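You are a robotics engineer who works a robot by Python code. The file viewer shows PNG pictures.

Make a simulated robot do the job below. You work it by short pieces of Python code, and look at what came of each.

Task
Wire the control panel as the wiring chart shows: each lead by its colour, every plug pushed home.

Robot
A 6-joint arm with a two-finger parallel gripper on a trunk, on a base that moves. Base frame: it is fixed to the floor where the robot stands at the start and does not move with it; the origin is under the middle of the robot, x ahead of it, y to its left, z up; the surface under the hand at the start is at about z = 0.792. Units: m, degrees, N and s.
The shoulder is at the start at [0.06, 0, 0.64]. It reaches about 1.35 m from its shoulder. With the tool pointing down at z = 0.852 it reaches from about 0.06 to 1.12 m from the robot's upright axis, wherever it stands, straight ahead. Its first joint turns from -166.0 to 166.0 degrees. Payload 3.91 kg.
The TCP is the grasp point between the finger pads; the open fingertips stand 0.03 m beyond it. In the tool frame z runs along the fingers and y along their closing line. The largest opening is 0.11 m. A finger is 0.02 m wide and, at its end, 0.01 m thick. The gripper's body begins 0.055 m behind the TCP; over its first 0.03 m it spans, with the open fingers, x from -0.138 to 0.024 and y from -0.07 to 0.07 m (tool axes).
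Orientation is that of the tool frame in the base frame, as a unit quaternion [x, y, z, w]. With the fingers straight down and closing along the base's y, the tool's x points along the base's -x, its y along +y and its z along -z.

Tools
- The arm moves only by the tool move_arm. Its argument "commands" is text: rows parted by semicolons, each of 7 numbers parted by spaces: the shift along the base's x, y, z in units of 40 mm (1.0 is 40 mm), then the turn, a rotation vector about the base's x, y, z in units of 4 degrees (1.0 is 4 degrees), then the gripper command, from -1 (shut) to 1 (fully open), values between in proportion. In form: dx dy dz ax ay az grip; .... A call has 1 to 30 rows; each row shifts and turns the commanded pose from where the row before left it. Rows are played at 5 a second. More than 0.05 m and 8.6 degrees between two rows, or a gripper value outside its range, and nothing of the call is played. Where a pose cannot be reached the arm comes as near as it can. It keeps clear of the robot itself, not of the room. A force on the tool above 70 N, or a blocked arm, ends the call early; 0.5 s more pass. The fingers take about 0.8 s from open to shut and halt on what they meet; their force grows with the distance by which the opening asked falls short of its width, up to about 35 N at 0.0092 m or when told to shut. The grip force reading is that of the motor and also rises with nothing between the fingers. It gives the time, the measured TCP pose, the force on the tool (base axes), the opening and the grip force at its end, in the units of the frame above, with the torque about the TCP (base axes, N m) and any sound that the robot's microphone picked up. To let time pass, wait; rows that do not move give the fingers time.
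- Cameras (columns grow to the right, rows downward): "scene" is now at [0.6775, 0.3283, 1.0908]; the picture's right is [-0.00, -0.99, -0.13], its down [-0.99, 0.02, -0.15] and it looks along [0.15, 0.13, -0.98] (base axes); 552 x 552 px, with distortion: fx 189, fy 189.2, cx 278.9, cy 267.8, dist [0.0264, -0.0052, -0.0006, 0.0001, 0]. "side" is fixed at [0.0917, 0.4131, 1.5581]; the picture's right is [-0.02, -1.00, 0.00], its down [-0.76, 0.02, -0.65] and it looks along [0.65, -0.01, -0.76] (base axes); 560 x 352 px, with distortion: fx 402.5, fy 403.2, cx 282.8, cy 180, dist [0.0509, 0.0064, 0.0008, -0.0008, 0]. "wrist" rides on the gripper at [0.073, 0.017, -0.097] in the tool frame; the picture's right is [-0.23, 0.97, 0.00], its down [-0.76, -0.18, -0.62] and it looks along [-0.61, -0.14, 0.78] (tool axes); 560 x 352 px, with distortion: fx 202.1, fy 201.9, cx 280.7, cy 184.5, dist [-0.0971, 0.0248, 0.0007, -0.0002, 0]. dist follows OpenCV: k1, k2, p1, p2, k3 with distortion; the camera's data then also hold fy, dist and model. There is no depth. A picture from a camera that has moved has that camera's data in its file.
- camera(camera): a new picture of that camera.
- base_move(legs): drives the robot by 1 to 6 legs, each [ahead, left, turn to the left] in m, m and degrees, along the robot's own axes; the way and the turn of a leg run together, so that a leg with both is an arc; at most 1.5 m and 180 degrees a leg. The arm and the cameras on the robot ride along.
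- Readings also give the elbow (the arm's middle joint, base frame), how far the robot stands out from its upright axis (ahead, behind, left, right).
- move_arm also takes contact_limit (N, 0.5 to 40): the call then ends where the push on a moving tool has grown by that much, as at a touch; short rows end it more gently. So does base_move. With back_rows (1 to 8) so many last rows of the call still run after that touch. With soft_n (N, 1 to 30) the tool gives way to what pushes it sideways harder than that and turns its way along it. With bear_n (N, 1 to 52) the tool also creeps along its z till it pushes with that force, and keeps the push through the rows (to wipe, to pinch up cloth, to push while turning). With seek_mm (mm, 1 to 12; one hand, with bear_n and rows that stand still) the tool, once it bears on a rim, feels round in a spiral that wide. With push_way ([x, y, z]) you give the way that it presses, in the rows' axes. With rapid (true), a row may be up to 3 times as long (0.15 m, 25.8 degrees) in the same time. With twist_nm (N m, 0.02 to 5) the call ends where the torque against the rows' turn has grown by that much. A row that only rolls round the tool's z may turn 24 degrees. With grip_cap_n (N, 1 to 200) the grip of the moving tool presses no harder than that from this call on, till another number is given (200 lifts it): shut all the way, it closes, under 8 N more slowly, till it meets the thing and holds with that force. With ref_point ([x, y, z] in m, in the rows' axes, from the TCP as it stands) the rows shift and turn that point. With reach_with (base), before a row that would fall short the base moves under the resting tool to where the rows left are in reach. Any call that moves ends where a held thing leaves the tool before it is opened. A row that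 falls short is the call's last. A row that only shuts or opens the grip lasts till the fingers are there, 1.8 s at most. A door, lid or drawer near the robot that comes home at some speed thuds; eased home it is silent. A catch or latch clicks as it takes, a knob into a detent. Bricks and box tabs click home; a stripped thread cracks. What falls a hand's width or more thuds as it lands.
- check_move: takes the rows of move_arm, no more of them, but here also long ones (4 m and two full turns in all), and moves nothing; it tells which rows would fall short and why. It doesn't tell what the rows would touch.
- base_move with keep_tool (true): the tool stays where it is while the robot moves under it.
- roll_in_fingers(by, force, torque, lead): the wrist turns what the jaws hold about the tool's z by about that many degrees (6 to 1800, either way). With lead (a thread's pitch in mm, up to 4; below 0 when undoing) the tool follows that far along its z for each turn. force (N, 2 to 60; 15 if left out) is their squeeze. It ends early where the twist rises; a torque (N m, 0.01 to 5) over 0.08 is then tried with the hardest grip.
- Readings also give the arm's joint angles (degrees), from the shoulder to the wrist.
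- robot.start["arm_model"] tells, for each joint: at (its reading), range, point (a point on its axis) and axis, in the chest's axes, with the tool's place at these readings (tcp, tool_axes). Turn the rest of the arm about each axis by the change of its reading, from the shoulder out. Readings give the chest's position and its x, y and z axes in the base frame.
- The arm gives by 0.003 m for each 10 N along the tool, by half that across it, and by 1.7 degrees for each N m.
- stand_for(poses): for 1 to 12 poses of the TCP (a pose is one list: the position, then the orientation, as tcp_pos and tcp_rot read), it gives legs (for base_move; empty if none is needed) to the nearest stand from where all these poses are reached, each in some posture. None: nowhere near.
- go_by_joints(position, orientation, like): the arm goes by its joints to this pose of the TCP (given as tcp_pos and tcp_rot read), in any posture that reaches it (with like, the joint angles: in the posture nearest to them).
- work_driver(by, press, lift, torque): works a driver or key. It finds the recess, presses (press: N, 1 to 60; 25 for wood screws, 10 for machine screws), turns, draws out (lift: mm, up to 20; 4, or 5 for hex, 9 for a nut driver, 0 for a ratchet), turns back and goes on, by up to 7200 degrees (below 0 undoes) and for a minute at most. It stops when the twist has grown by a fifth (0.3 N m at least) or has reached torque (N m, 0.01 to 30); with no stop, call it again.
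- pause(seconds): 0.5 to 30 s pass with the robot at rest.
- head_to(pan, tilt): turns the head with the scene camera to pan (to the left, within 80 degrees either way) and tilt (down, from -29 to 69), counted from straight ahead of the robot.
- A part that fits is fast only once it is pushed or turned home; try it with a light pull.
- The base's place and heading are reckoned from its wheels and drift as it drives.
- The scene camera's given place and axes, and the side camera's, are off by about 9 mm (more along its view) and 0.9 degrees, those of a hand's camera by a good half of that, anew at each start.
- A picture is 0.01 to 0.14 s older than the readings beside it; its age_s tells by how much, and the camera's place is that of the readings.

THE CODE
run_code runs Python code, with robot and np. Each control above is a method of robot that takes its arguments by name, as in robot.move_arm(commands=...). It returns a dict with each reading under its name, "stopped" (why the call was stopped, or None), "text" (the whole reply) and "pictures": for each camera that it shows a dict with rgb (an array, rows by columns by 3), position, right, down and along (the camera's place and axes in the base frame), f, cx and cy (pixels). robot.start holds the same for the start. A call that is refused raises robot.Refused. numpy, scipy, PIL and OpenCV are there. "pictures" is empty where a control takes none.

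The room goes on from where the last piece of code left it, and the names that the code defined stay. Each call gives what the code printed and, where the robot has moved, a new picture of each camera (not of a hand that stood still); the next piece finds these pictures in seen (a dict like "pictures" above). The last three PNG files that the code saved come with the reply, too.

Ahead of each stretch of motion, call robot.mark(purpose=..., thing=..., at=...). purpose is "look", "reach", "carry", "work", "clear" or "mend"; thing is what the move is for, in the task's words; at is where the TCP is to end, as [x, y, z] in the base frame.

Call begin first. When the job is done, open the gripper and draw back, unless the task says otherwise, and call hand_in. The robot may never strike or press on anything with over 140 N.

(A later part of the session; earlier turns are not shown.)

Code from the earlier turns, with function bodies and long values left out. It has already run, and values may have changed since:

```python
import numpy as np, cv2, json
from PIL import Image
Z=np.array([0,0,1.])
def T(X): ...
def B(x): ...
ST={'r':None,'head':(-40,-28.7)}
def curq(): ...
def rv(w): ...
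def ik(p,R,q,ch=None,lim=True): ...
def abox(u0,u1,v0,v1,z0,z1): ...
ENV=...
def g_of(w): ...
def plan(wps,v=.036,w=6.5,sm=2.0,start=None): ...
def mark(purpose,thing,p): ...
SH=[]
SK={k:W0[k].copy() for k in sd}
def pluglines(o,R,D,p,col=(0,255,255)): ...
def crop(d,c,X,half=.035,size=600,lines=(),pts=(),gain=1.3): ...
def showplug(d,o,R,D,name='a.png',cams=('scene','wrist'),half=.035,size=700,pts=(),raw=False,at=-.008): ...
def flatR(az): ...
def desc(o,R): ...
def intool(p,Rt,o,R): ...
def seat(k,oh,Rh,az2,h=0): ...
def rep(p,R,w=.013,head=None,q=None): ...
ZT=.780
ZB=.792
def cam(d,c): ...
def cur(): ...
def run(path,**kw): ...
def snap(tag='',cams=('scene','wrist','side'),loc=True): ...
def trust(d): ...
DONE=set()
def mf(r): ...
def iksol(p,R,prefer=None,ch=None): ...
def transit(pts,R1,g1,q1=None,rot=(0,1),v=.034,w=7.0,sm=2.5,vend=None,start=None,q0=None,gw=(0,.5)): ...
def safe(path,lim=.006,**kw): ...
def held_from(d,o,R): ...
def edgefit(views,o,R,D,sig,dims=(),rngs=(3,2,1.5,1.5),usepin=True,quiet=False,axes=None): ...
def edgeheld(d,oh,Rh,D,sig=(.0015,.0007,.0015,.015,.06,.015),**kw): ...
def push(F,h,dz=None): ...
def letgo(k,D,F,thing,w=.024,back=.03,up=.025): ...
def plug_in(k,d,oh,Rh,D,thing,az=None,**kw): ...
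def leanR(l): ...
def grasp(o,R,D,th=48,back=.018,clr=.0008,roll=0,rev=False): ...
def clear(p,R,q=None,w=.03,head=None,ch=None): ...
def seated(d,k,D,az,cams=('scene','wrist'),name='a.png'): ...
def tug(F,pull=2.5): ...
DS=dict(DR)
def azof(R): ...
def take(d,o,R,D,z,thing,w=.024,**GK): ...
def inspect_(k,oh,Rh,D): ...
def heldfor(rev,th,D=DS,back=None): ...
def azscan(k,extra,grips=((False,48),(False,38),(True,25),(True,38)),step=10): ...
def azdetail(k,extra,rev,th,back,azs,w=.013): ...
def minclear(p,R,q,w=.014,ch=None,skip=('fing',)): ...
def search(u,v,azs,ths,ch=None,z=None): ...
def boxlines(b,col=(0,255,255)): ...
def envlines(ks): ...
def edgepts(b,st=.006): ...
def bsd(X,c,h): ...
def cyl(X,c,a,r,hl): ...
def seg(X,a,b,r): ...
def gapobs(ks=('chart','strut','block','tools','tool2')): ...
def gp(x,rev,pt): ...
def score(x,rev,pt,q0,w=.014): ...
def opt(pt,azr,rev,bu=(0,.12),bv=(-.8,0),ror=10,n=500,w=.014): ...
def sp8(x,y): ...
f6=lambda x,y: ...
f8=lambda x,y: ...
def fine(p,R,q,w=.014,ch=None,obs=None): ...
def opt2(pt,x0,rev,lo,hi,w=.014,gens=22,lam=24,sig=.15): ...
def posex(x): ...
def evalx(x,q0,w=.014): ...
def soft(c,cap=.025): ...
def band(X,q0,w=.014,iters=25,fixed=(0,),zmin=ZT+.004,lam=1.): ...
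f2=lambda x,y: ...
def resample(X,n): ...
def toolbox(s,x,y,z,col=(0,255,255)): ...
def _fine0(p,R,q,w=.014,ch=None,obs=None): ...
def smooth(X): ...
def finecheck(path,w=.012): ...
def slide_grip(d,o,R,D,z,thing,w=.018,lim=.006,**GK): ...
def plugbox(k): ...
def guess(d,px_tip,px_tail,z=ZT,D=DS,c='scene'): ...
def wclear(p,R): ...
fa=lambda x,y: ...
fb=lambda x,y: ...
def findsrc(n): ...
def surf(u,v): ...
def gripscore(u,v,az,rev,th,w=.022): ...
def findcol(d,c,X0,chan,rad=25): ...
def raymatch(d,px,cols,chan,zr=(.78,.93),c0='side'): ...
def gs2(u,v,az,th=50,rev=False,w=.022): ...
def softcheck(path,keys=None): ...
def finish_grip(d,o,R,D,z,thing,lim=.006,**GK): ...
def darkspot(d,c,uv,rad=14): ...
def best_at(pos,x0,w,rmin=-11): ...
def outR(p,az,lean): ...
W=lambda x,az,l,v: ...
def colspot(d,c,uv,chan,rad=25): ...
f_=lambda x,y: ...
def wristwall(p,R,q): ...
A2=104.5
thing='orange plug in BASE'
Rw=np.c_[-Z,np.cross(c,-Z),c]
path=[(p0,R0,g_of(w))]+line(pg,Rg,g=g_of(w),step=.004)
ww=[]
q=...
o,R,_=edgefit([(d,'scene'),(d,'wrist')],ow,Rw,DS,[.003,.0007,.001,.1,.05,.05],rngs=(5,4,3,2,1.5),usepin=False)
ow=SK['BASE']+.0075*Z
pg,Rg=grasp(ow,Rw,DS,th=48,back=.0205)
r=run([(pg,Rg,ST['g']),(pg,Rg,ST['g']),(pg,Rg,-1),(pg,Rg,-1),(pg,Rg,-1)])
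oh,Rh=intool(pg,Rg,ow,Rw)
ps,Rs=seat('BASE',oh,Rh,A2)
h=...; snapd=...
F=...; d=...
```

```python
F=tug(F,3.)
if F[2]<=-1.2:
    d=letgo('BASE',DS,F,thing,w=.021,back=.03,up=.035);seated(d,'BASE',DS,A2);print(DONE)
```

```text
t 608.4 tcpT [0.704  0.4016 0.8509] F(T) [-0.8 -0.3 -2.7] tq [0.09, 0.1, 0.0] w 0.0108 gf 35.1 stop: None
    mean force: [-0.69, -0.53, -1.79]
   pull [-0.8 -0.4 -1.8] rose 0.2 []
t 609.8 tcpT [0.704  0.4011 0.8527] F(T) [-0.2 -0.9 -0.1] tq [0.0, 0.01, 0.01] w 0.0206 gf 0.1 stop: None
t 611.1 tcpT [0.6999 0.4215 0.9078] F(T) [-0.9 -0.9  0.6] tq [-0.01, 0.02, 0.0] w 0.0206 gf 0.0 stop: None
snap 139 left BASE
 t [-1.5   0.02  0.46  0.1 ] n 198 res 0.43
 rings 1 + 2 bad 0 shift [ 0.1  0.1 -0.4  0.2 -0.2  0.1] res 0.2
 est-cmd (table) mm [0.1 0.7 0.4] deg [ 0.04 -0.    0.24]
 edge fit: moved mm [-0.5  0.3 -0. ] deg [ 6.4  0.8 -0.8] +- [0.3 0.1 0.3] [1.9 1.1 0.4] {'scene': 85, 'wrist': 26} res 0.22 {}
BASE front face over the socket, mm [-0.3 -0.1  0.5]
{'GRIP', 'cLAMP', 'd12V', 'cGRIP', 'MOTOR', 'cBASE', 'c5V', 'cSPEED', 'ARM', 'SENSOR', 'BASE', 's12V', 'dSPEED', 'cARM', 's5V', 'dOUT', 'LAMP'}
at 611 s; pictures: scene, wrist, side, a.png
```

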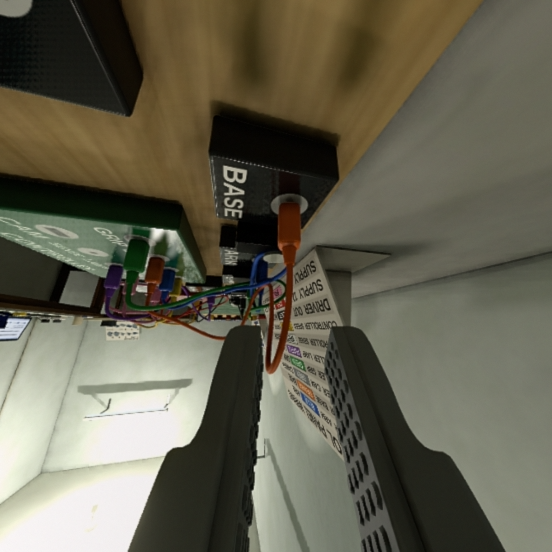

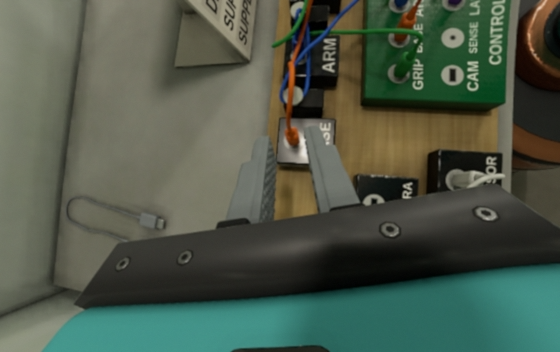

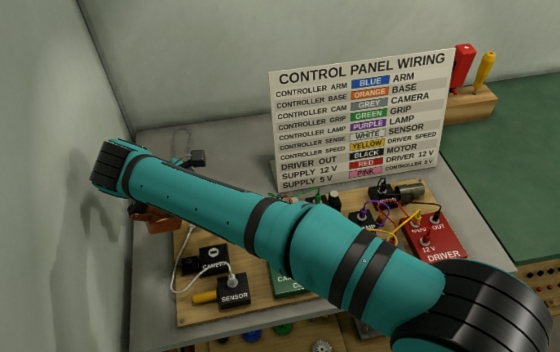

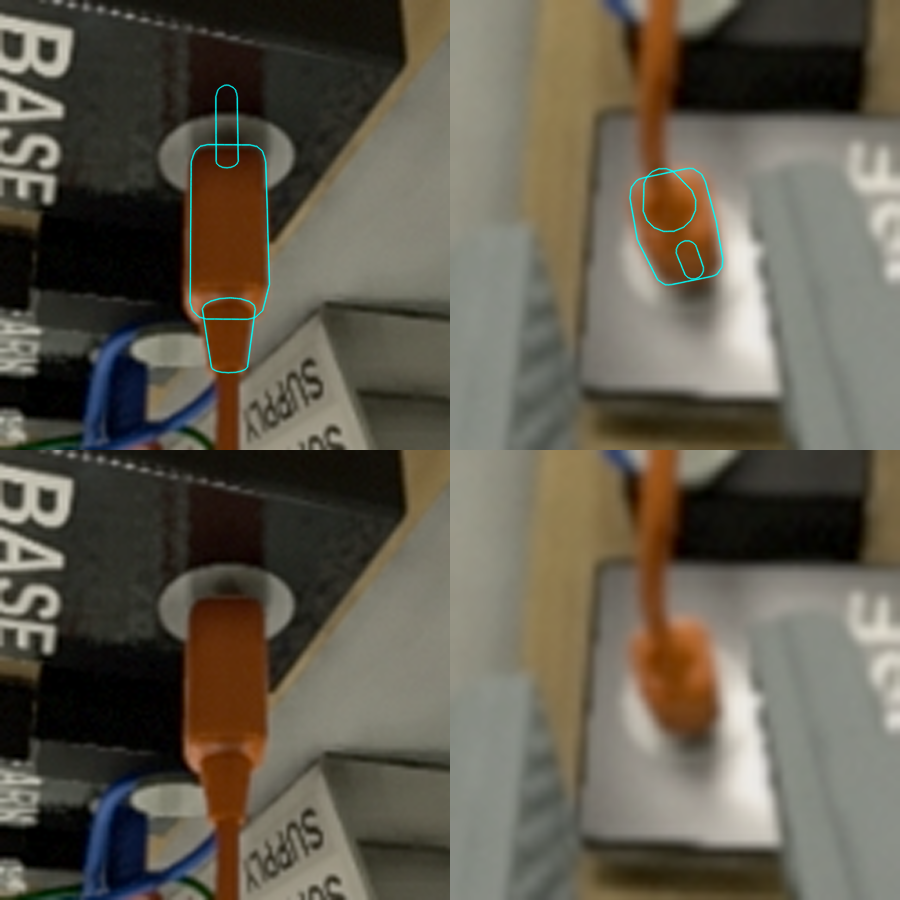

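```python
ims=[crop(SH[134],'scene',B([.897,.489,ZT+.004]),.03,450,gain=1.6),crop(SH[135],'scene',B([.897,.489,ZT+.004]),.03,450,gain=1.6),crop(SH[101],'scene',B([.897,.489,ZT+.004]),.03,450,gain=1.6),crop(SH[101],'wrist',B([.897,.505,ZT+.004]),.04,450,gain=1.6)]
ims2=[crop(SH[131],'scene',SK['cCAM'],.015,450,gain=2),crop(SH[132],'scene',SK['cCAM'],.015,450,gain=2),crop(SH[90],'scene',SK['cCAM'],.015,450,gain=2),crop(SH[89],'scene',SK['CAMERA'],.015,450,gain=2)]
Image.fromarray(np.vstack([np.hstack(ims),np.hstack(ims2)])).save('a.png')
Image.fromarray(np.hstack([crop(SH[109],'wrist',B([.91,.527,ZT+.004]),.035,600,gain=1.6),crop(SH[102],'wrist',B([.90,.489,ZT+.004]),.035,600,gain=1.6),crop(SH[105],'scene',B([.905,.489,ZT+.004]),.035,600,gain=1.6)])).save('b.png')
```

```text
at 611 s; pictures: a.png, b.png
```

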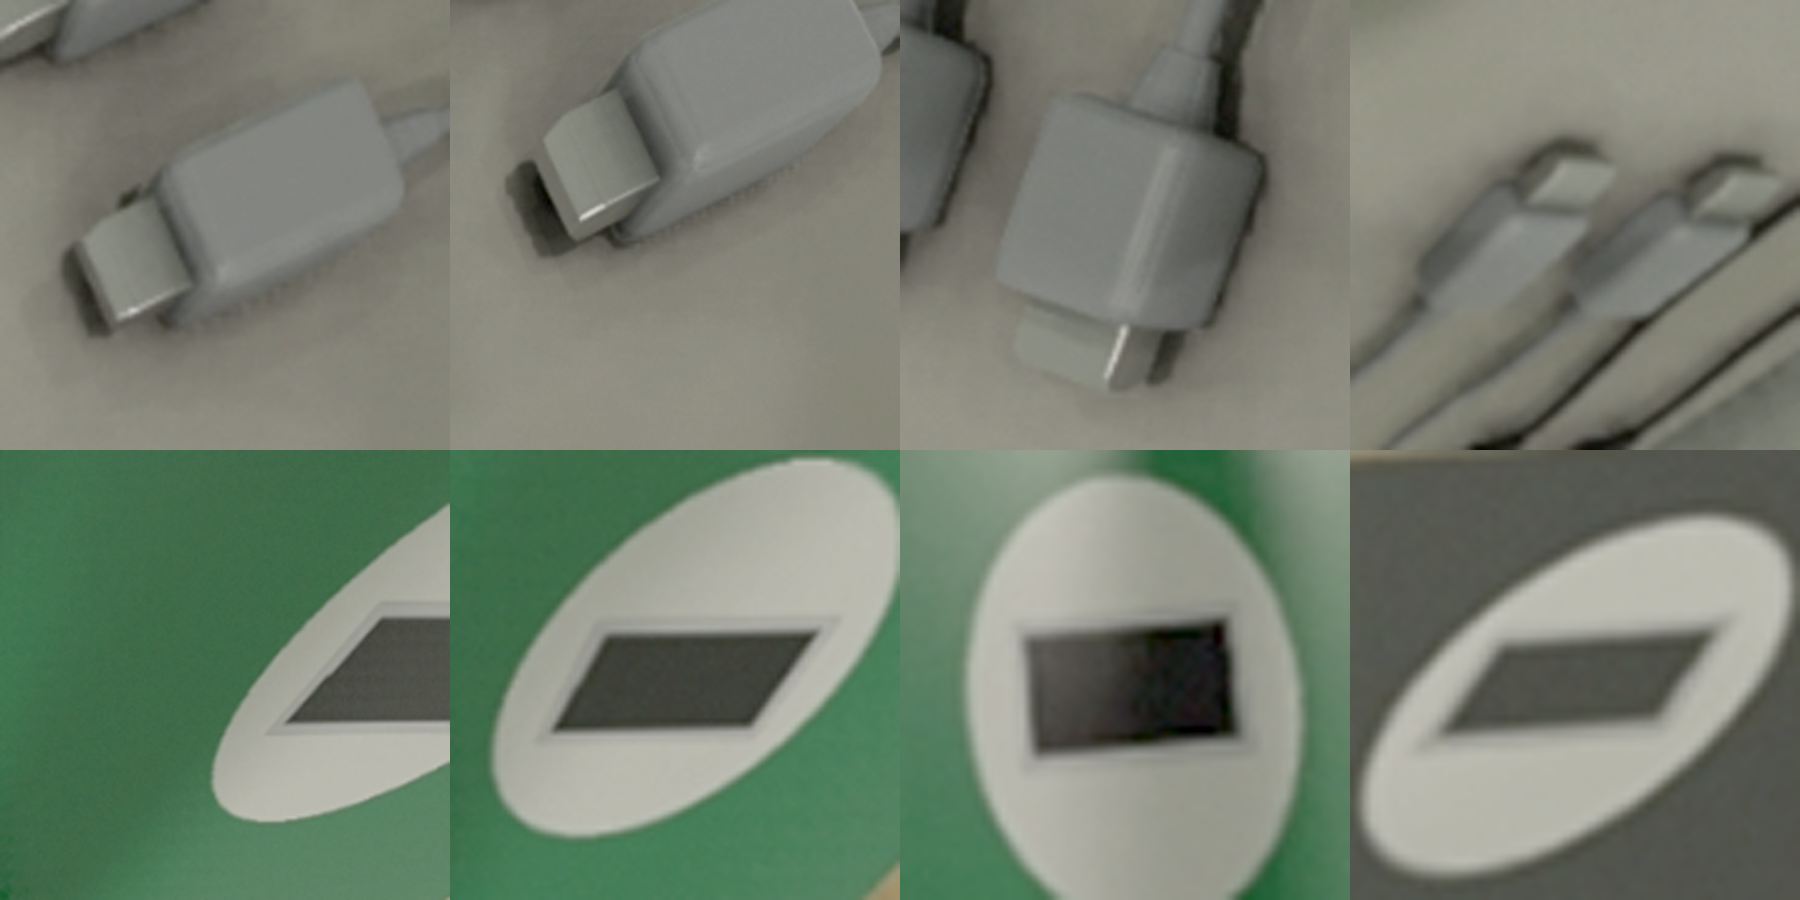

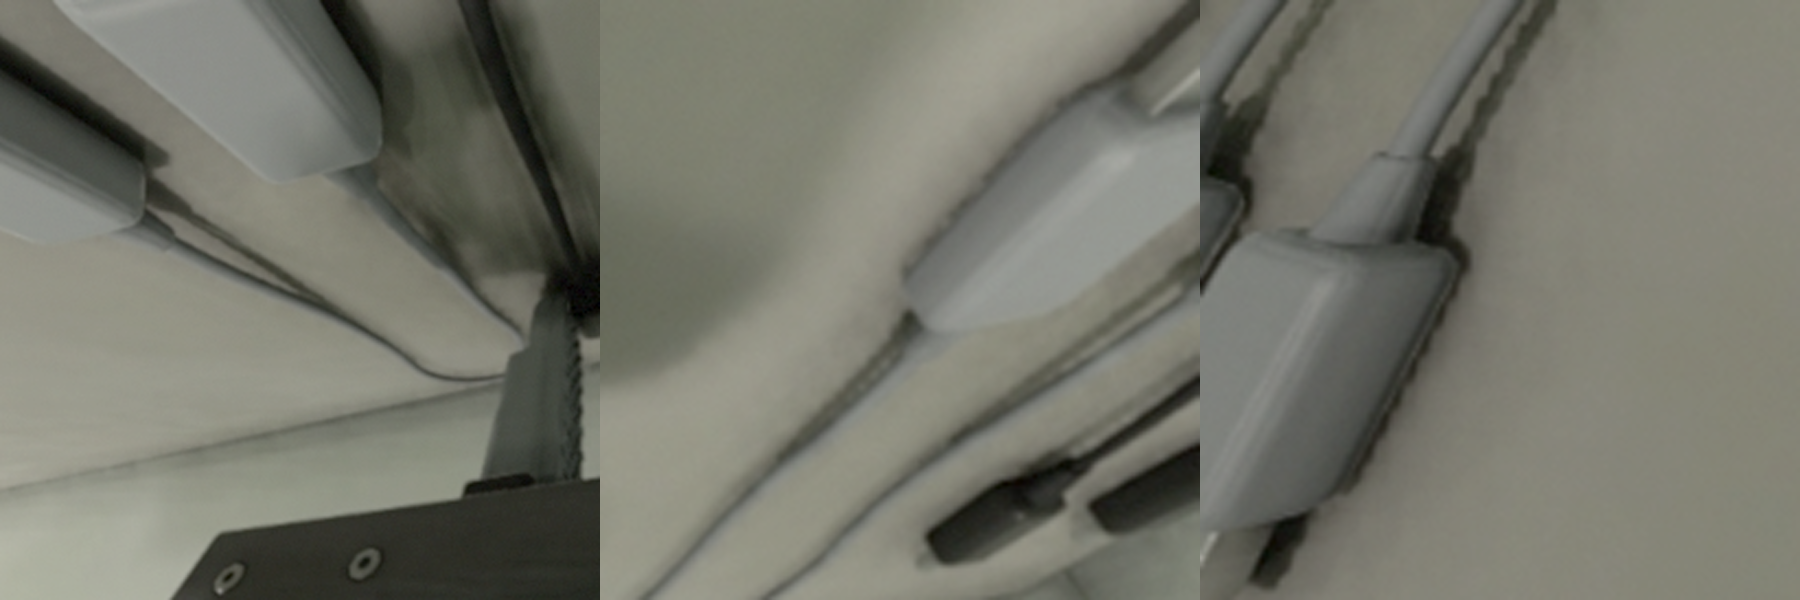

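```python
DU=dict(DS);DU.update(W=.0175,H=.0114,L=.0255,Lp=.011,pw=.012,ph=.0045)
vs=[(SH[134],'scene'),(SH[101],'scene'),(SH[101],'wrist'),(SH[135],'scene')]
og,Rg1,DU2=edgefit(vs,B([.893,.489,ZT+.0057]),flatR(180),DU,[.003,.003,.0005,.01,.01,.05],dims=('W','L','Lp','pw','ph','H'),rngs=(5,4,3,2,1.5));desc(og,Rg1)
ims=[crop(s,c,og-.005*Rg1[:,0],.03,450,pluglines(og,Rg1,DU2,cam(s,c)),gain=1.6) for s,c in vs];Image.fromarray(np.hstack(ims)).save('a.png')
def sockscan(k,extra,azs,grips,D=DS,w=.013):
    E0=dict(ENV);ENV.update({'P'+x:plugbox(x) for x in extra});ENV.pop('white2',None);ENV.pop('grey1',None)
    for rev,th in grips:
        oh_,Rh_=heldfor(rev,th,D,back=.022 if rev else .02);out=[]
        for az in azs:
            ps,Rs=seat(k,oh_,Rh_,az);so=iksol(ps,Rs)
            if not so:out.append('%d:noik'%az);continue
            c=clear(ps,Rs,so[0],w)
            if c['fing'][1][0]!='P':c.pop('fing')
            m=min(c,key=lambda n:c[n][0]);out.append('%d:%.0f %s/%s'%(az,c[m][0]*1000,m,c[m][1]))
        print('  ',k,extra,'rev' if rev else 'nor',th,out)
    ENV.clear();ENV.update(E0)
G=[(False,t) for t in (25,30,36,42,48,52)]+[(True,t) for t in (20,25,30,36)]
sockscan('CAMERA',[],(180,0),G,DU2,.019);sockscan('cCAM',['cSENSE'],(180,),G,DU2,.019);sockscan('cSENSE',[],(180,160,140),[(False,t) for t in (25,30,36,42)]+[(True,25)])
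```

```text
edge fit: moved mm [-0.3 -2.  -3.3] deg [-0.3 -1.  -6. ] +- [0.2 0.1 0.1] [0.4 0.3 0.3] {'scene': 362, 'wrist': 60} res 0.25 {'W': 18.28, 'L': 26.39, 'Lp': 8.27, 'pw': 13.36, 'ph': 3.7, 'H': 12.01}
 plug front [0.8933 0.491  0.7824] az 174.0 pitch 1.0 roll -0.3
   CAMERA [] nor 25 ['180:-7 head/sensor', '0:noik']
   CAMERA [] nor 30 ['180:-5 head/sensor', '0:noik']
   CAMERA [] nor 36 ['180:-10 head/sensor', '0:noik']
   CAMERA [] nor 42 ['180:-0 head/sensor', '0:6 head/baseb']
   CAMERA [] nor 48 ['180:12 head/sensor', '0:14 head/baseb']
   CAMERA [] nor 52 ['180:12 head/PSENSOR', '0:16 head/PBASE']
   CAMERA [] rev 20 ['180:-3 fing/PSENSOR', '0:noik']
   CAMERA [] rev 25 ['180:-1 fing/PSENSOR', '0:noik']
   CAMERA [] rev 30 ['180:1 body/PSENSOR', '0:noik']
   CAMERA [] rev 36 ['180:4 body/PSENSOR', '0:noik']
   cCAM ['cSENSE'] nor 25 ['180:6 head/table']
   cCAM ['cSENSE'] nor 30 ['180:15 head/table']
   cCAM ['cSENSE'] nor 36 ['180:26 head/table']
   cCAM ['cSENSE'] nor 42 ['180:37 head/table']
   cCAM ['cSENSE'] nor 48 ['180:48 head/table']
   cCAM ['cSENSE'] nor 52 ['180:54 head/board']
   cCAM ['cSENSE'] rev 20 ['180:43 body/ctrl']
   cCAM ['cSENSE'] rev 25 ['180:47 body/ctrl']
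   cCAM ['cSENSE'] rev 30 ['180:51 body/ctrl']
   cCAM ['cSENSE'] rev 36 ['180:57 body/ctrl']
   cSENSE [] nor 25 ['180:6 head/table', '160:1 head/table', '140:-6 head/board']
   cSENSE [] nor 30 ['180:15 head/table', '160:10 head/table', '140:-2 head/board']
   cSENSE [] nor 36 ['180:26 head/table', '160:22 head/board', '140:10 head/board']
   cSENSE [] nor 42 ['180:37 head/table', '160:31 head/board', '140:17 head/sensor']
   cSENSE [] rev 25 ['180:47 body/ctrl', '160:33 body/ctrl', '140:21 wcam/table']
at 611 s; pictures: a.png
```

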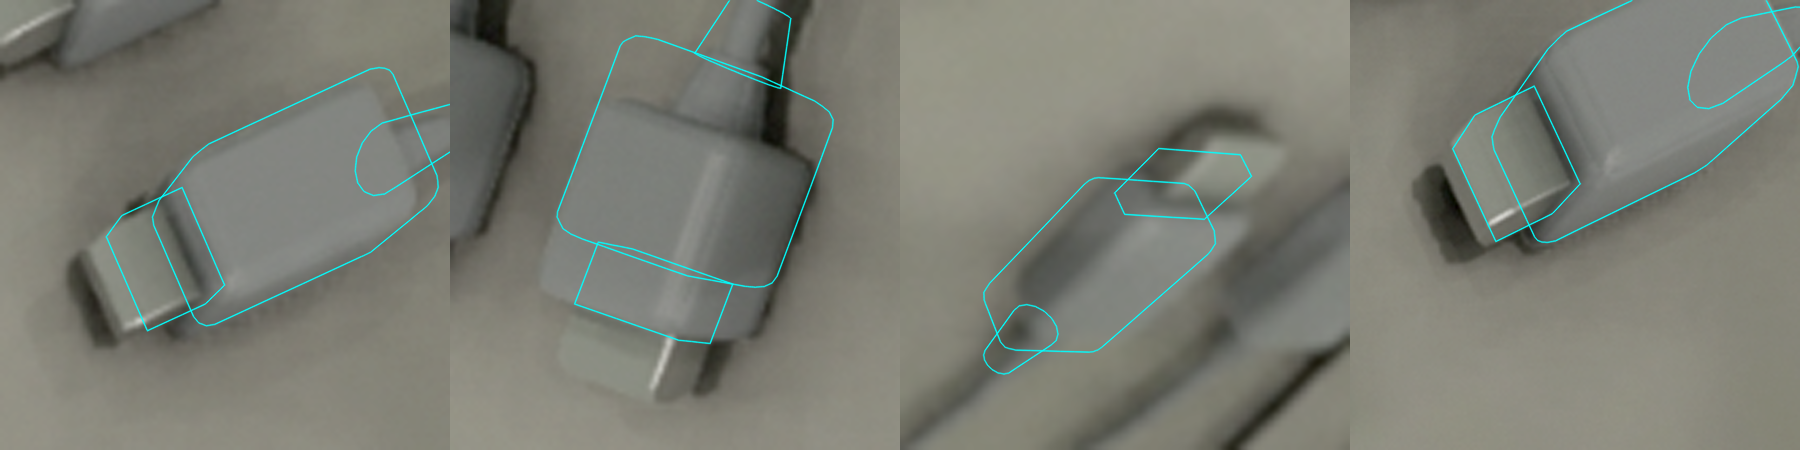

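```python
ENV.pop('white2',None);ENV['lens']=abox(.608,.622,.483,.497,.81,.828)
GK=dict(th=31,back=.021)
o=B([.732,.487,ZB+.0057]);R=flatR(5)
pg,Rg=grasp(o,R,DS,**GK);ph=pg+.04*Z;rep(pg,Rg,.024,q=iksol(pg,Rg)[0])
d=SH[139];trust(d);p0,R0=cur()
path=transit([B([.70,.435,.95]),B([.70,.475,.935]),ph+.02*Z,ph],Rg,g_of(.024),rot=(.1,.8),v=[.02,.024,.022,.014],w=8)
softcheck(path)
if safe(path,.01):
    mark('reach','second white plug',ph);r=run(path+[path[-1]]);d=snap('above white 2')
    o,R,_=edgefit([(d,'scene'),(d,'wrist')],o,R,DS,[.004,.004,.001,.25,.06,.1],rngs=(8,6,4,3,2,1.5));desc(o,R);showplug(d,o,R,DS,size=450,raw=True)
```

```text
q [-53.  16.  99. -27.  42.  54.] err 0.0000 {'fing': '1 board', 'body': '43 PBASE', 'wcam': '37 lens'}
  soft: {'gloop': '45 fing@0', 'wloop': '8 head@0'}
25 rows; ikerr 0.0000 q end [-53.  15.  97. -26.  46.  51.] max dq [0. 1. 2. 1. 4. 7.] | J5 [46. 97.]
  clear: {'fing': '34 PBASE@0', 'flange': '47 wallL@2', 'wrist': '7 wallL@2', 'head': '25 wallL@11', 'neck': '30 wallL@9', 'fore': '21 wallL@2'}
NOT SAFE 1.86930313485442e-05 [('wrist', (0.007145615040097808, 'wallL', 2))]
at 611 s; pictures: none, as the robot has not moved
```

```python
path=transit([B([.70,.42,.95]),B([.70,.465,.94]),ph+.02*Z,ph],Rg,g_of(.024),rot=(.03,.75),v=[.018,.022,.022,.014],w=8)
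softcheck(path)
if safe(path,.01):
    mark('reach','second white plug',ph);r=run(path+[path[-1]]);d=snap('above white 2')
    o,R,_=edgefit([(d,'scene'),(d,'wrist')],o,R,DS,[.004,.004,.001,.25,.06,.1],rngs=(8,6,4,3,2,1.5));desc(o,R);showplug(d,o,R,DS,size=450,raw=True)
```

```text
soft: {'gloop': '45 fing@0', 'wloop': '8 head@0'}
24 rows; ikerr 0.0000 q end [-53.  15.  97. -26.  46.  51.] max dq [0. 1. 2. 1. 4. 7.] | J5 [46. 96.]
  clear: {'fing': '34 PBASE@0', 'flange': '50 wallL@0', 'wrist': '10 wallL@0', 'head': '45 wallL@10', 'neck': '38 wallL@0', 'fore': '24 wallL@0'}
t 616.4 tcpT [0.7028 0.4832 0.8643] F(T) [0.4 0.1 0.4] tq [-0.01, 0.03, 0.03] w 0.0231 gf 0.2 stop: None
snap 140 above white 2
 t [ 0.02  1.5   1.47 -0.22] n 190 res 0.32
 no rings
 est-cmd (table) mm [-1.6 -0.9  0.3] deg [-0.01 -0.03 -0.23]
 edge fit: moved mm [-7.3 -6.6  0.1] deg [ -2.6   1.4 -14.4] +- [0.2 0.2 0.4] [2.3 2.  0.5] {'scene': 104, 'wrist': 63} res 0.34 {}
 plug front [0.7253 0.4798 0.7978] az -9.5 pitch -1.1 roll -2.8
at 616 s; pictures: scene, wrist, side, a.png
```

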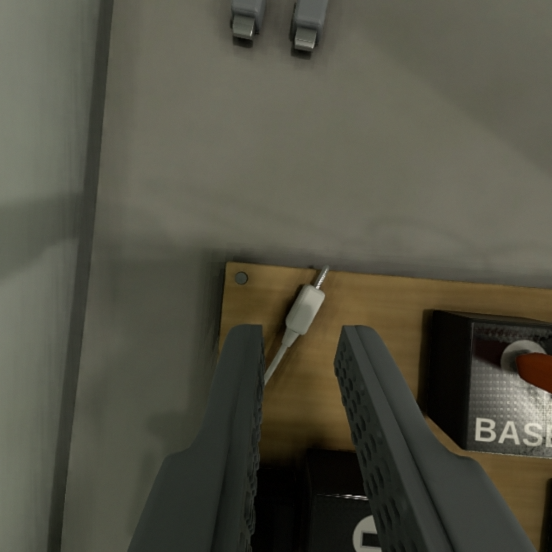

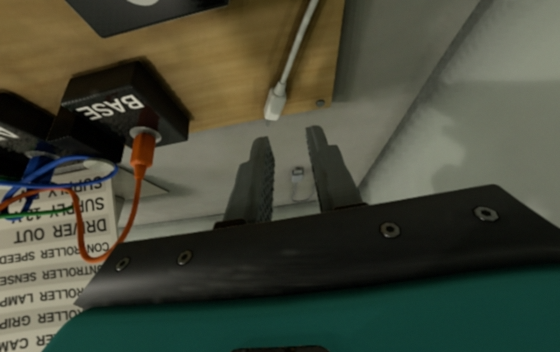

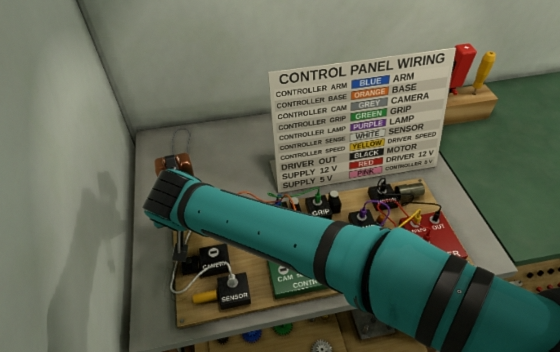

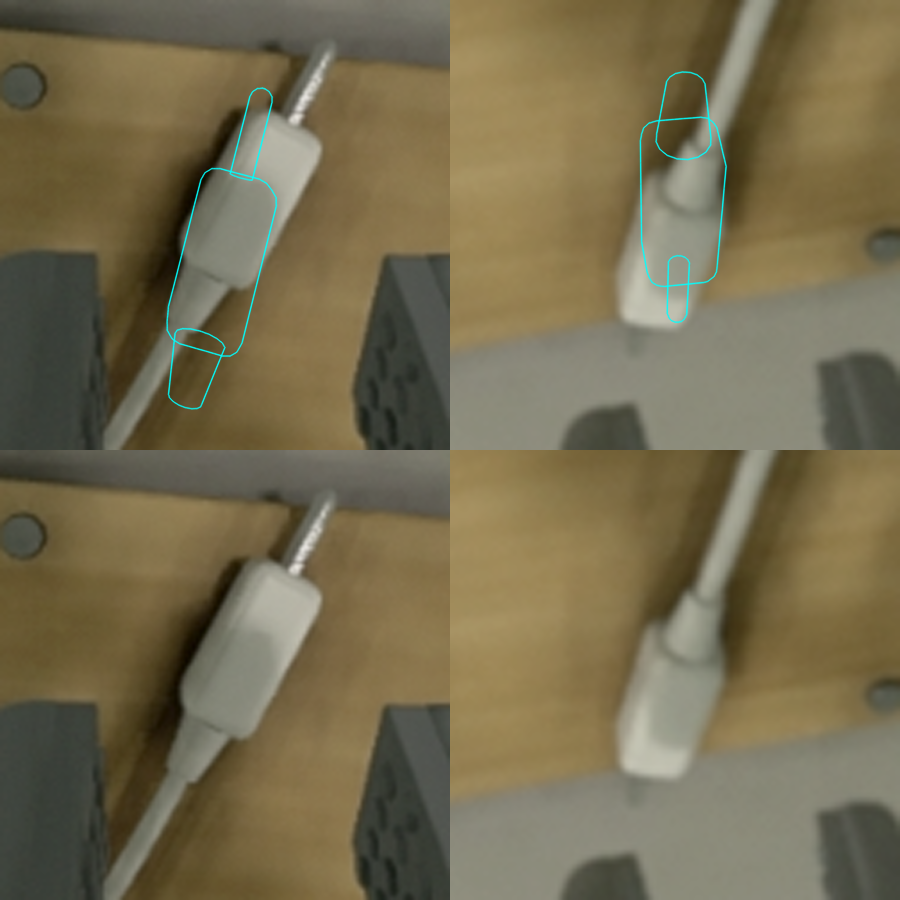

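```python
d=snap('above white 2b')
o,R=guess(d,(327,266.5),(286,346),z=ZB);desc(o,R)
for r0 in (0,20,35):
    o_,R_,_=edgefit([(d,'scene'),(d,'wrist')],o,rv(R[:,0]*np.radians(r0))@R,DS,[.003,.003,.0015,.3,.06,.1],rngs=(4,3,2,1.5));desc(o_,R_)
    if r0==20:ow_,Rw_=o_,R_
showplug(d,ow_,Rw_,DS,size=450,raw=True)
for az in (-24,-18):
  for roll in (0,10):
    pg,Rg=grasp(B(np.r_[T(ow_)[:2],ZB+.0065]),flatR(az),DS,th=31,back=.021,roll=roll,clr=.002);print(az,roll,end='');rep(pg,Rg,.024)
```

```text
snap 141 above white 2b
 t [ 0.02  1.5   1.47 -0.22] n 191 res 0.29
 no rings
 est-cmd (table) mm [-1.6 -0.9  0.3] deg [-0.01 -0.03 -0.23]
 plug front [0.7336 0.4732 0.7977] az -22.4 pitch 0.0 roll -0.0
 edge fit: moved mm [ 0.6  0.4 -0.3] deg [ 5.9  2.  -1.2] +- [0.1 0.1 0.3] [1.6 1.  0.3] {'scene': 123, 'wrist': 63} res 0.11 {}
 plug front [0.7343 0.4733 0.7974] az -23.5 pitch -2.1 roll 5.9
 edge fit: moved mm [ 0.6  0.3 -0.5] deg [-13.3   1.9  -1.6] +- [0.1 0.1 0.2] [1.4 0.9 0.5] {'scene': 124, 'wrist': 63} res 0.10 {}
 plug front [0.7343 0.4733 0.7974] az -23.5 pitch -2.2 roll 6.7
 edge fit: moved mm [0.6 0.4 0.1] deg [23.3 -0.2 -0.9] +- [0.1 0.2 0.2] [1.5 0.7 1. ] {'scene': 124, 'wrist': 63} res 0.13 {}
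 plug front [0.7343 0.4732 0.798 ] az -23.1 pitch -0.5 roll 58.3
-24 0 q [-56.  21.  93. -34.  59.  84.] err 0.0000 {'fing': '3 board', 'body': '44 lens', 'wrist': '36 wallL', 'wcam': '54 wallL', 'fore': '50 wallL'}
-24 10 q [-55.  18.  98. -34.  48.  89.] err 0.0000 {'fing': '-1 board', 'body': '35 cam', 'wcam': '49 lens', 'head': '47 PBASE'}
-18 0 q [-55.  19.  95. -34.  55.  79.] err 0.0000 {'fing': '3 board', 'body': '47 lens', 'wrist': '49 wallL', 'wcam': '47 lens'}
-18 10 q [-54.  17.  99. -32.  45.  83.] err 0.0000 {'fing': '-1 board', 'body': '35 cam', 'wcam': '42 lens', 'head': '49 PBASE'}
at 616 s; pictures: a.png
```

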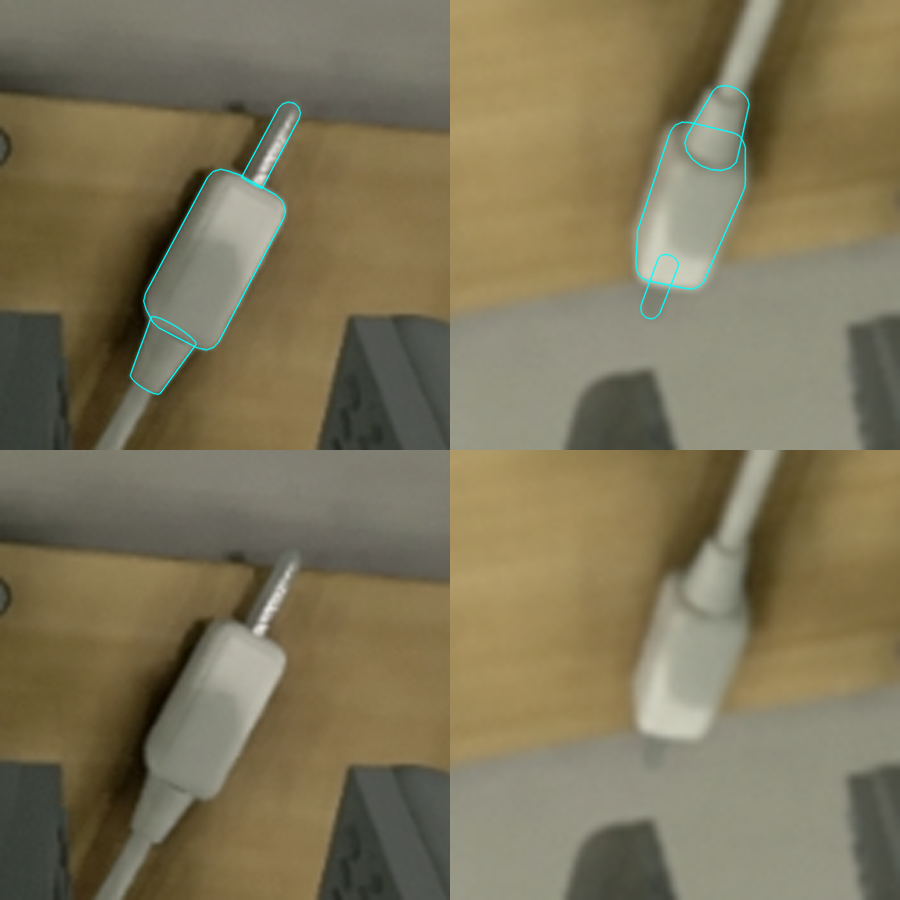

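```python
trust(d);o=B(np.r_[T(ow_)[:2],ZB+.0057]);R=flatR(-23.5);pg,Rg=grasp(o,R,DS,th=31,back=.021,clr=.001);w=.023
path=plan([(pg+.018*Z,Rg,g_of(w),.02),(pg,Rg,g_of(w),.009)],sm=1.5)
if safe(path,.008):
    mark('reach','second white plug',pg);r=run(path+[(pg,Rg,g_of(w)),(pg,Rg,-1),(pg,Rg,-1)]);print(mf(r))
    d=snap('white 2 closed');oh,Rh=held_from(d,o,R);o2,R2=edgeheld(d,oh,Rh,DS,sig=(.003,.0005,.001,.03,.06,.02),rngs=(6,4,3,2,1.5));showplug(d,d['p']+d['R']@o2,d['R']@R2,DS,size=450,raw=True)
```

```text
8 rows; ikerr 0.0000 q end [-55.  20.  93. -34.  58.  84.] max dq [1. 1. 1. 2. 3. 7.] | J5 [47. 59.]
  clear: {'fing': '1 board@7', 'body': '43 lens@7', 'wrist': '37 wallL@5'}
t 619.1 tcpT [0.71   0.4849 0.8223] F(T) [ 0.4 -0.7  0. ] tq [0.01, 0.01, 0.02] w 0.0107 gf 34.8 stop: None
    mean force: [0.1, -0.13, 0.06]
[ 0.0726 -0.1471  0.06  ]
snap 142 white 2 closed
 t [0.81 1.48 1.17 0.23] n 194 res 0.29
 rings 0 + 1 bad 0 shift [ 0.2 -0.3  0.7 -0.2  0.2  0.2] res 0.1
 est-cmd (table) mm [ 0.8 -0.1  0.2] deg [ 0.12 -0.05  0.2 ]
 held [-9.6  0.  36.5] lean 31.0
 edge fit: moved mm [0.4 0.2 0.5] deg [2.8 2.4 0.1] +- [0.1 0.1 0.2] [1.3 0.8 0.2] {'scene': 129, 'wrist': 16} res 0.11 {}
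 in hand [-10.2   0.2  36.3] lean 33.4 side 0.2 roll -2.8 tip [-21.9   0.3  44. ]
at 619 s; pictures: scene, wrist, side, a.png
```

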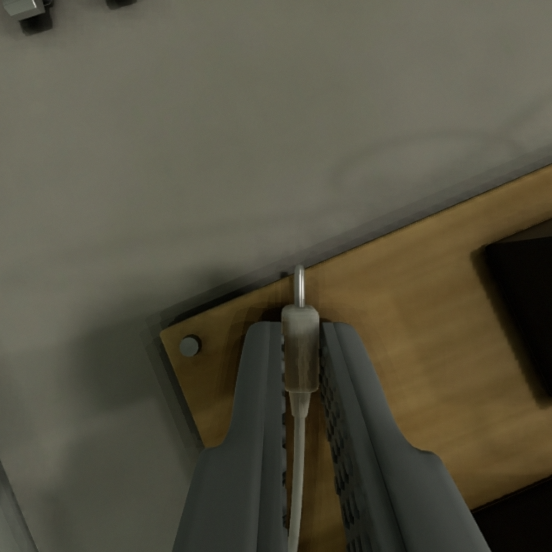

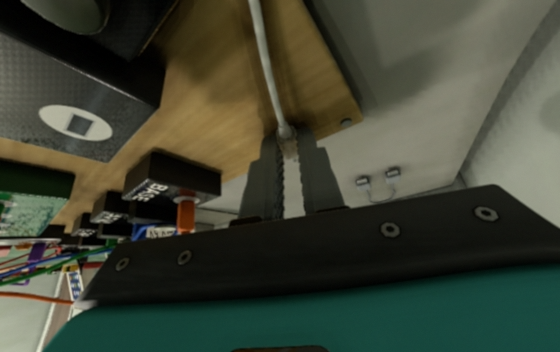

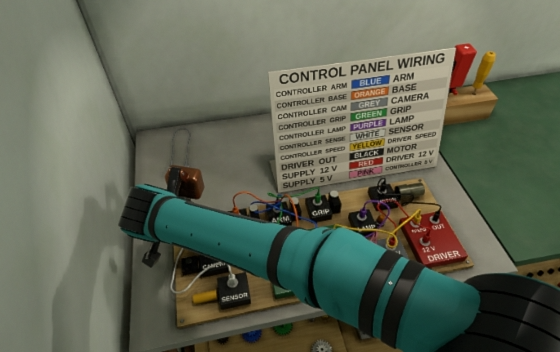

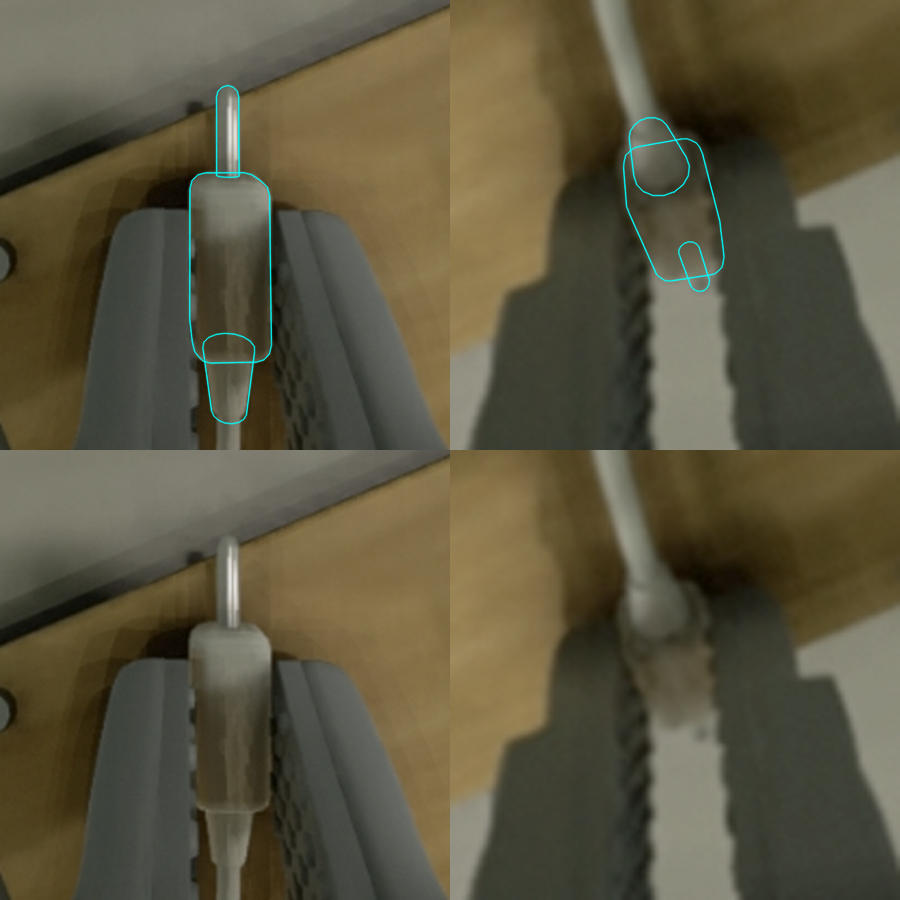

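```python
oh=np.array([-.0101,.0001,.0363]);Rh=leanR(32.6);A2=178
trust(d);p0,R0=cur();ps,Rs=seat('cSENSE',oh,Rh,A2);pe=ps+.028*Z;print(T(pe));rep(ps,Rs,.018,q=iksol(ps,Rs)[0])
via=[p0+B([-.004,-.002,.04]),B([.67,.43,.99]),B([.60,.34,1.075]),B([.555,.28,1.02]),pe+B([.002,.002,.05]),pe+.015*Z,pe]
path=transit(via,Rs,-1,rot=(.1,.78),v=[.016,.03,.03,.028,.026,.018,.012],w=8)
if safe(path,.008):
    mark('carry','second white plug',pe);r=run(path+[path[-1]]);d,o2,R2=inspect_('cSENSE',oh,Rh,DS)
```

```text
[0.5318 0.2656 0.8698]
 q [-55. -11. 136. -81.  37. -73.] err 0.0000 {'fing': '3 ctrl', 'body': '51 ctrl', 'head': '20 table'}
39 rows; ikerr 0.0000 q end [-55. -12. 134. -76.  38. -79.] max dq [0. 2. 3. 2. 2. 8.] | J5 [38. 62.]
  clear: {'fing': '3 board@0', 'body': '45 lens@0', 'wrist': '38 wallL@0', 'head': '44 board@38'}
t 627.7 tcpT [0.5312 0.2667 0.8705] F(T) [0.7 0.4 0.2] tq [-0.01, -0.02, 0.02] w 0.0107 gf 35.4 stop: None
snap 143 above cSENSE
 t [-0.23 -1.6   1.28 -0.13] n 198 res 0.15
 rings 2 + 0 bad 0 shift [-0.   0.  -1.  -0.   0.1 -0. ] res 0.1
 est-cmd (table) mm [-0.1  0.8  0.5] deg [ 0.3   0.23 -0.21]
 edge fit: moved mm [-0.1 -0.2 -0. ] deg [-0.4 -1.6 -0.4] +- [0.1 0.1 0.4] [0.7 1.3 0.2] {'scene': 135, 'wrist': 19} res 0.21 {}
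 in hand [-10.   -0.1  36.2] lean 31.0 side -0.4 roll 0.4 tip [-22.   -0.2  43.4]
tip-socket [-0.6391  1.1684 14.5056] prior tip [-21.9   0.1  43.8]
at 628 s; pictures: scene, wrist, side, a.png
```

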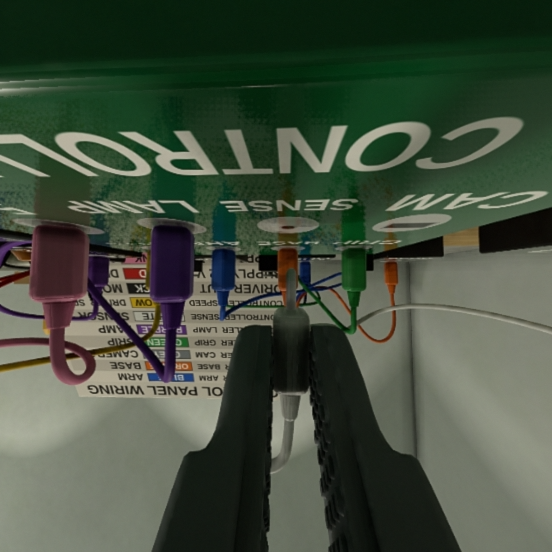

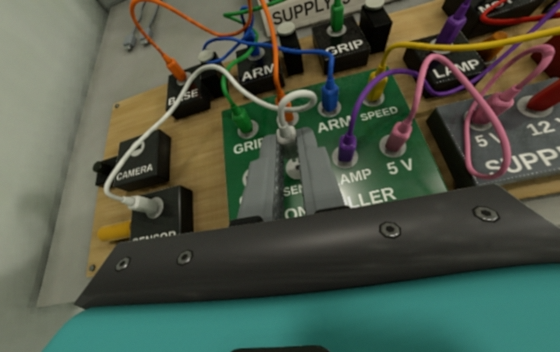

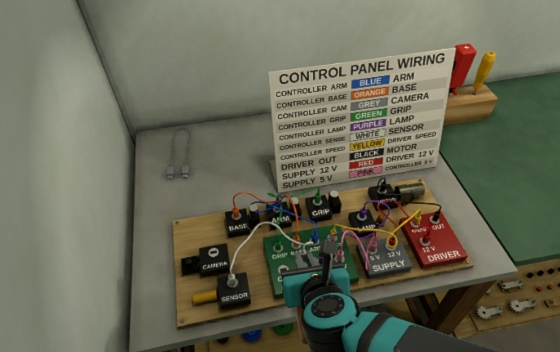

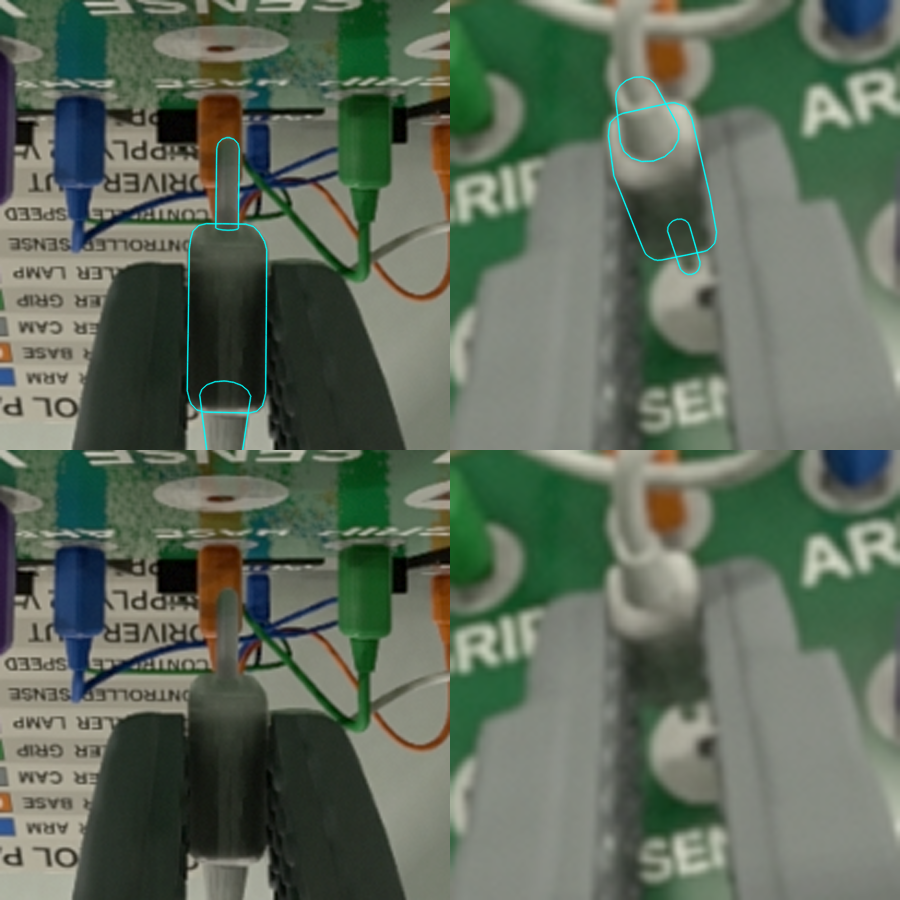

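```python
Rh=leanR(31.8);oh=np.array([-.022,-.0001,.0435])-Rh[:,0]*DS['Lp']
r=plug_in('cSENSE', d, oh, Rh, DS, 'white plug in controller SENSE',az=A2,w=.019,back=.03,up=.035)
print(DONE);d=SH[-1]
if r:seated(d,'cSENSE',DS,A2)
```

```text
shift [ -0.2  -0.9 -28.9]
t 629.4 tcpT [0.5322 0.2666 0.8512] F(T) [0.1 1.3 2.1] tq [0.08, -0.08, 0.06] w 0.0107 gf 34.8 stop: None
    mean force: [-0.26, 1.42, 2.16]
   F [0.  1.4 2.2] front h 9.9 []
t 631.5 tcpT [0.5299 0.2666 0.8407] F(T) [ 1.8  3.1 16.2] tq [0.1, -0.45, 0.06] w 0.0107 gf 35.0 stop: None
    mean force: [1.57, 2.89, 15.69]
    heard: snap
   F [ 2.1  2.5 15.7] front h -0.3 ['heard: snap']
t 632.6 tcpT [0.5303 0.2667 0.841 ] F(T) [0.8 2.4 2.5] tq [0.1, -0.14, 0.07] w 0.0107 gf 35.1 stop: None
    mean force: [0.81, 3.02, 2.77]
   pull [1.4 2.8 2.8] rose 0.3 []
t 633.5 tcpT [0.5304 0.2667 0.8411] F(T) [ 0.7  3.3 -1.3] tq [0.1, -0.04, 0.06] w 0.0107 gf 35.4 stop: None
    mean force: [0.69, 2.77, -0.48]
   pull [ 1.2  2.6 -0.5] rose 0.1 []
no hold felt
{'GRIP', 'cLAMP', 'd12V', 'cGRIP', 'MOTOR', 'cBASE', 'c5V', 'cSPEED', 'ARM', 'SENSOR', 'BASE', 's12V', 'dSPEED', 'cARM', 's5V', 'dOUT', 'LAMP'}
at 634 s; pictures: scene, wrist, side
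```

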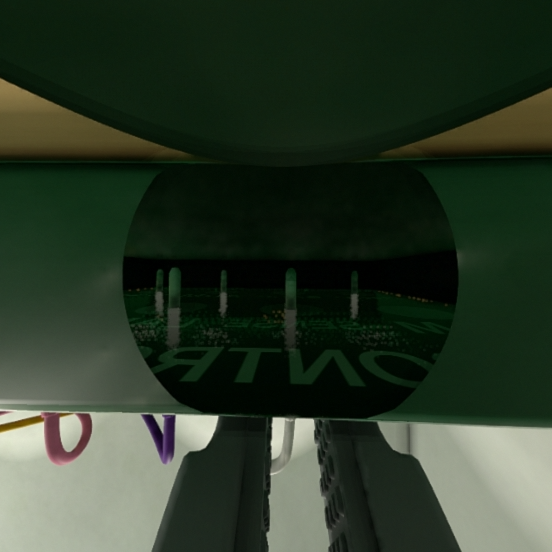

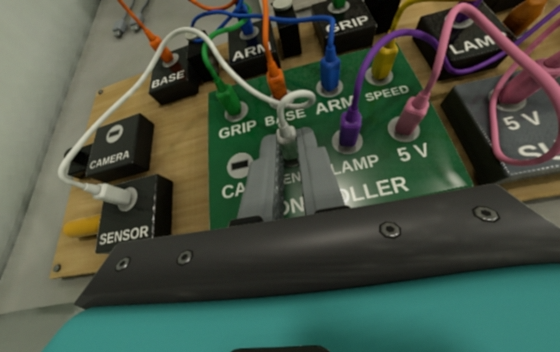

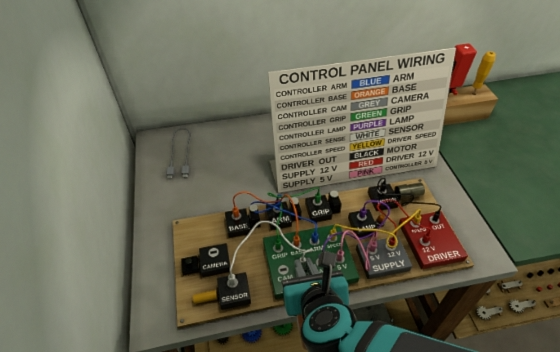

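```python
F=tug(ST['F'],3.)
if F[2]<=-1.2:
    d=letgo('cSENSE',DS,F,'white plug in controller SENSE',w=.019,back=.028,up=.04);seated(d,'cSENSE',DS,A2);print(DONE)
```

```text
t 634.4 tcpT [0.5322 0.2658 0.8416] F(T) [-3.6 -1.2 -5.4] tq [-0.01, 0.18, -0.04] w 0.0107 gf 35.4 stop: None
    mean force: [-2.35, -1.17, -4.28]
   pull [-2.5 -0.7 -4.3] rose 0.5 []
t 635.1 tcpT [0.5322 0.2663 0.8421] F(T) [ 0.2  0.7 -0.3] tq [0.03, 0.01, -0.01] w 0.0188 gf 0.0 stop: None
t 636.6 tcpT [0.5093 0.2672 0.8963] F(T) [-0.9  0.1 -0.3] tq [-0.03, 0.03, 0.0] w 0.0188 gf 0.1 stop: None
snap 144 left cSENSE
 t [ 2.74 -1.79  2.14 -1.72] n 187 res 0.30
 rings 0 + 1 bad 0 shift [-0.3 -0.1 -0.3 -0.3  0.2  0.2] res 0.1
 est-cmd (table) mm [ 0.8 -1.4 -0.1] deg [-0.31 -0.03  0.43]
 edge fit: moved mm [-0.8 -0.3  1. ] deg [-1.1  1.  -0.1] +- [0.2 0.1 0.4] [2.2 1.1 0.4] {'scene': 112, 'wrist': 31} res 0.23 {}
cSENSE front face over the socket, mm [-1.   0.3  0.8]
{'cSENSE', 'GRIP', 'cLAMP', 'd12V', 'cGRIP', 'MOTOR', 'cBASE', 'c5V', 'cSPEED', 'ARM', 'SENSOR', 'BASE', 's12V', 'dSPEED', 'cARM', 's5V', 'dOUT', 'LAMP'}
at 637 s; pictures: scene, wrist, side, a.png
```

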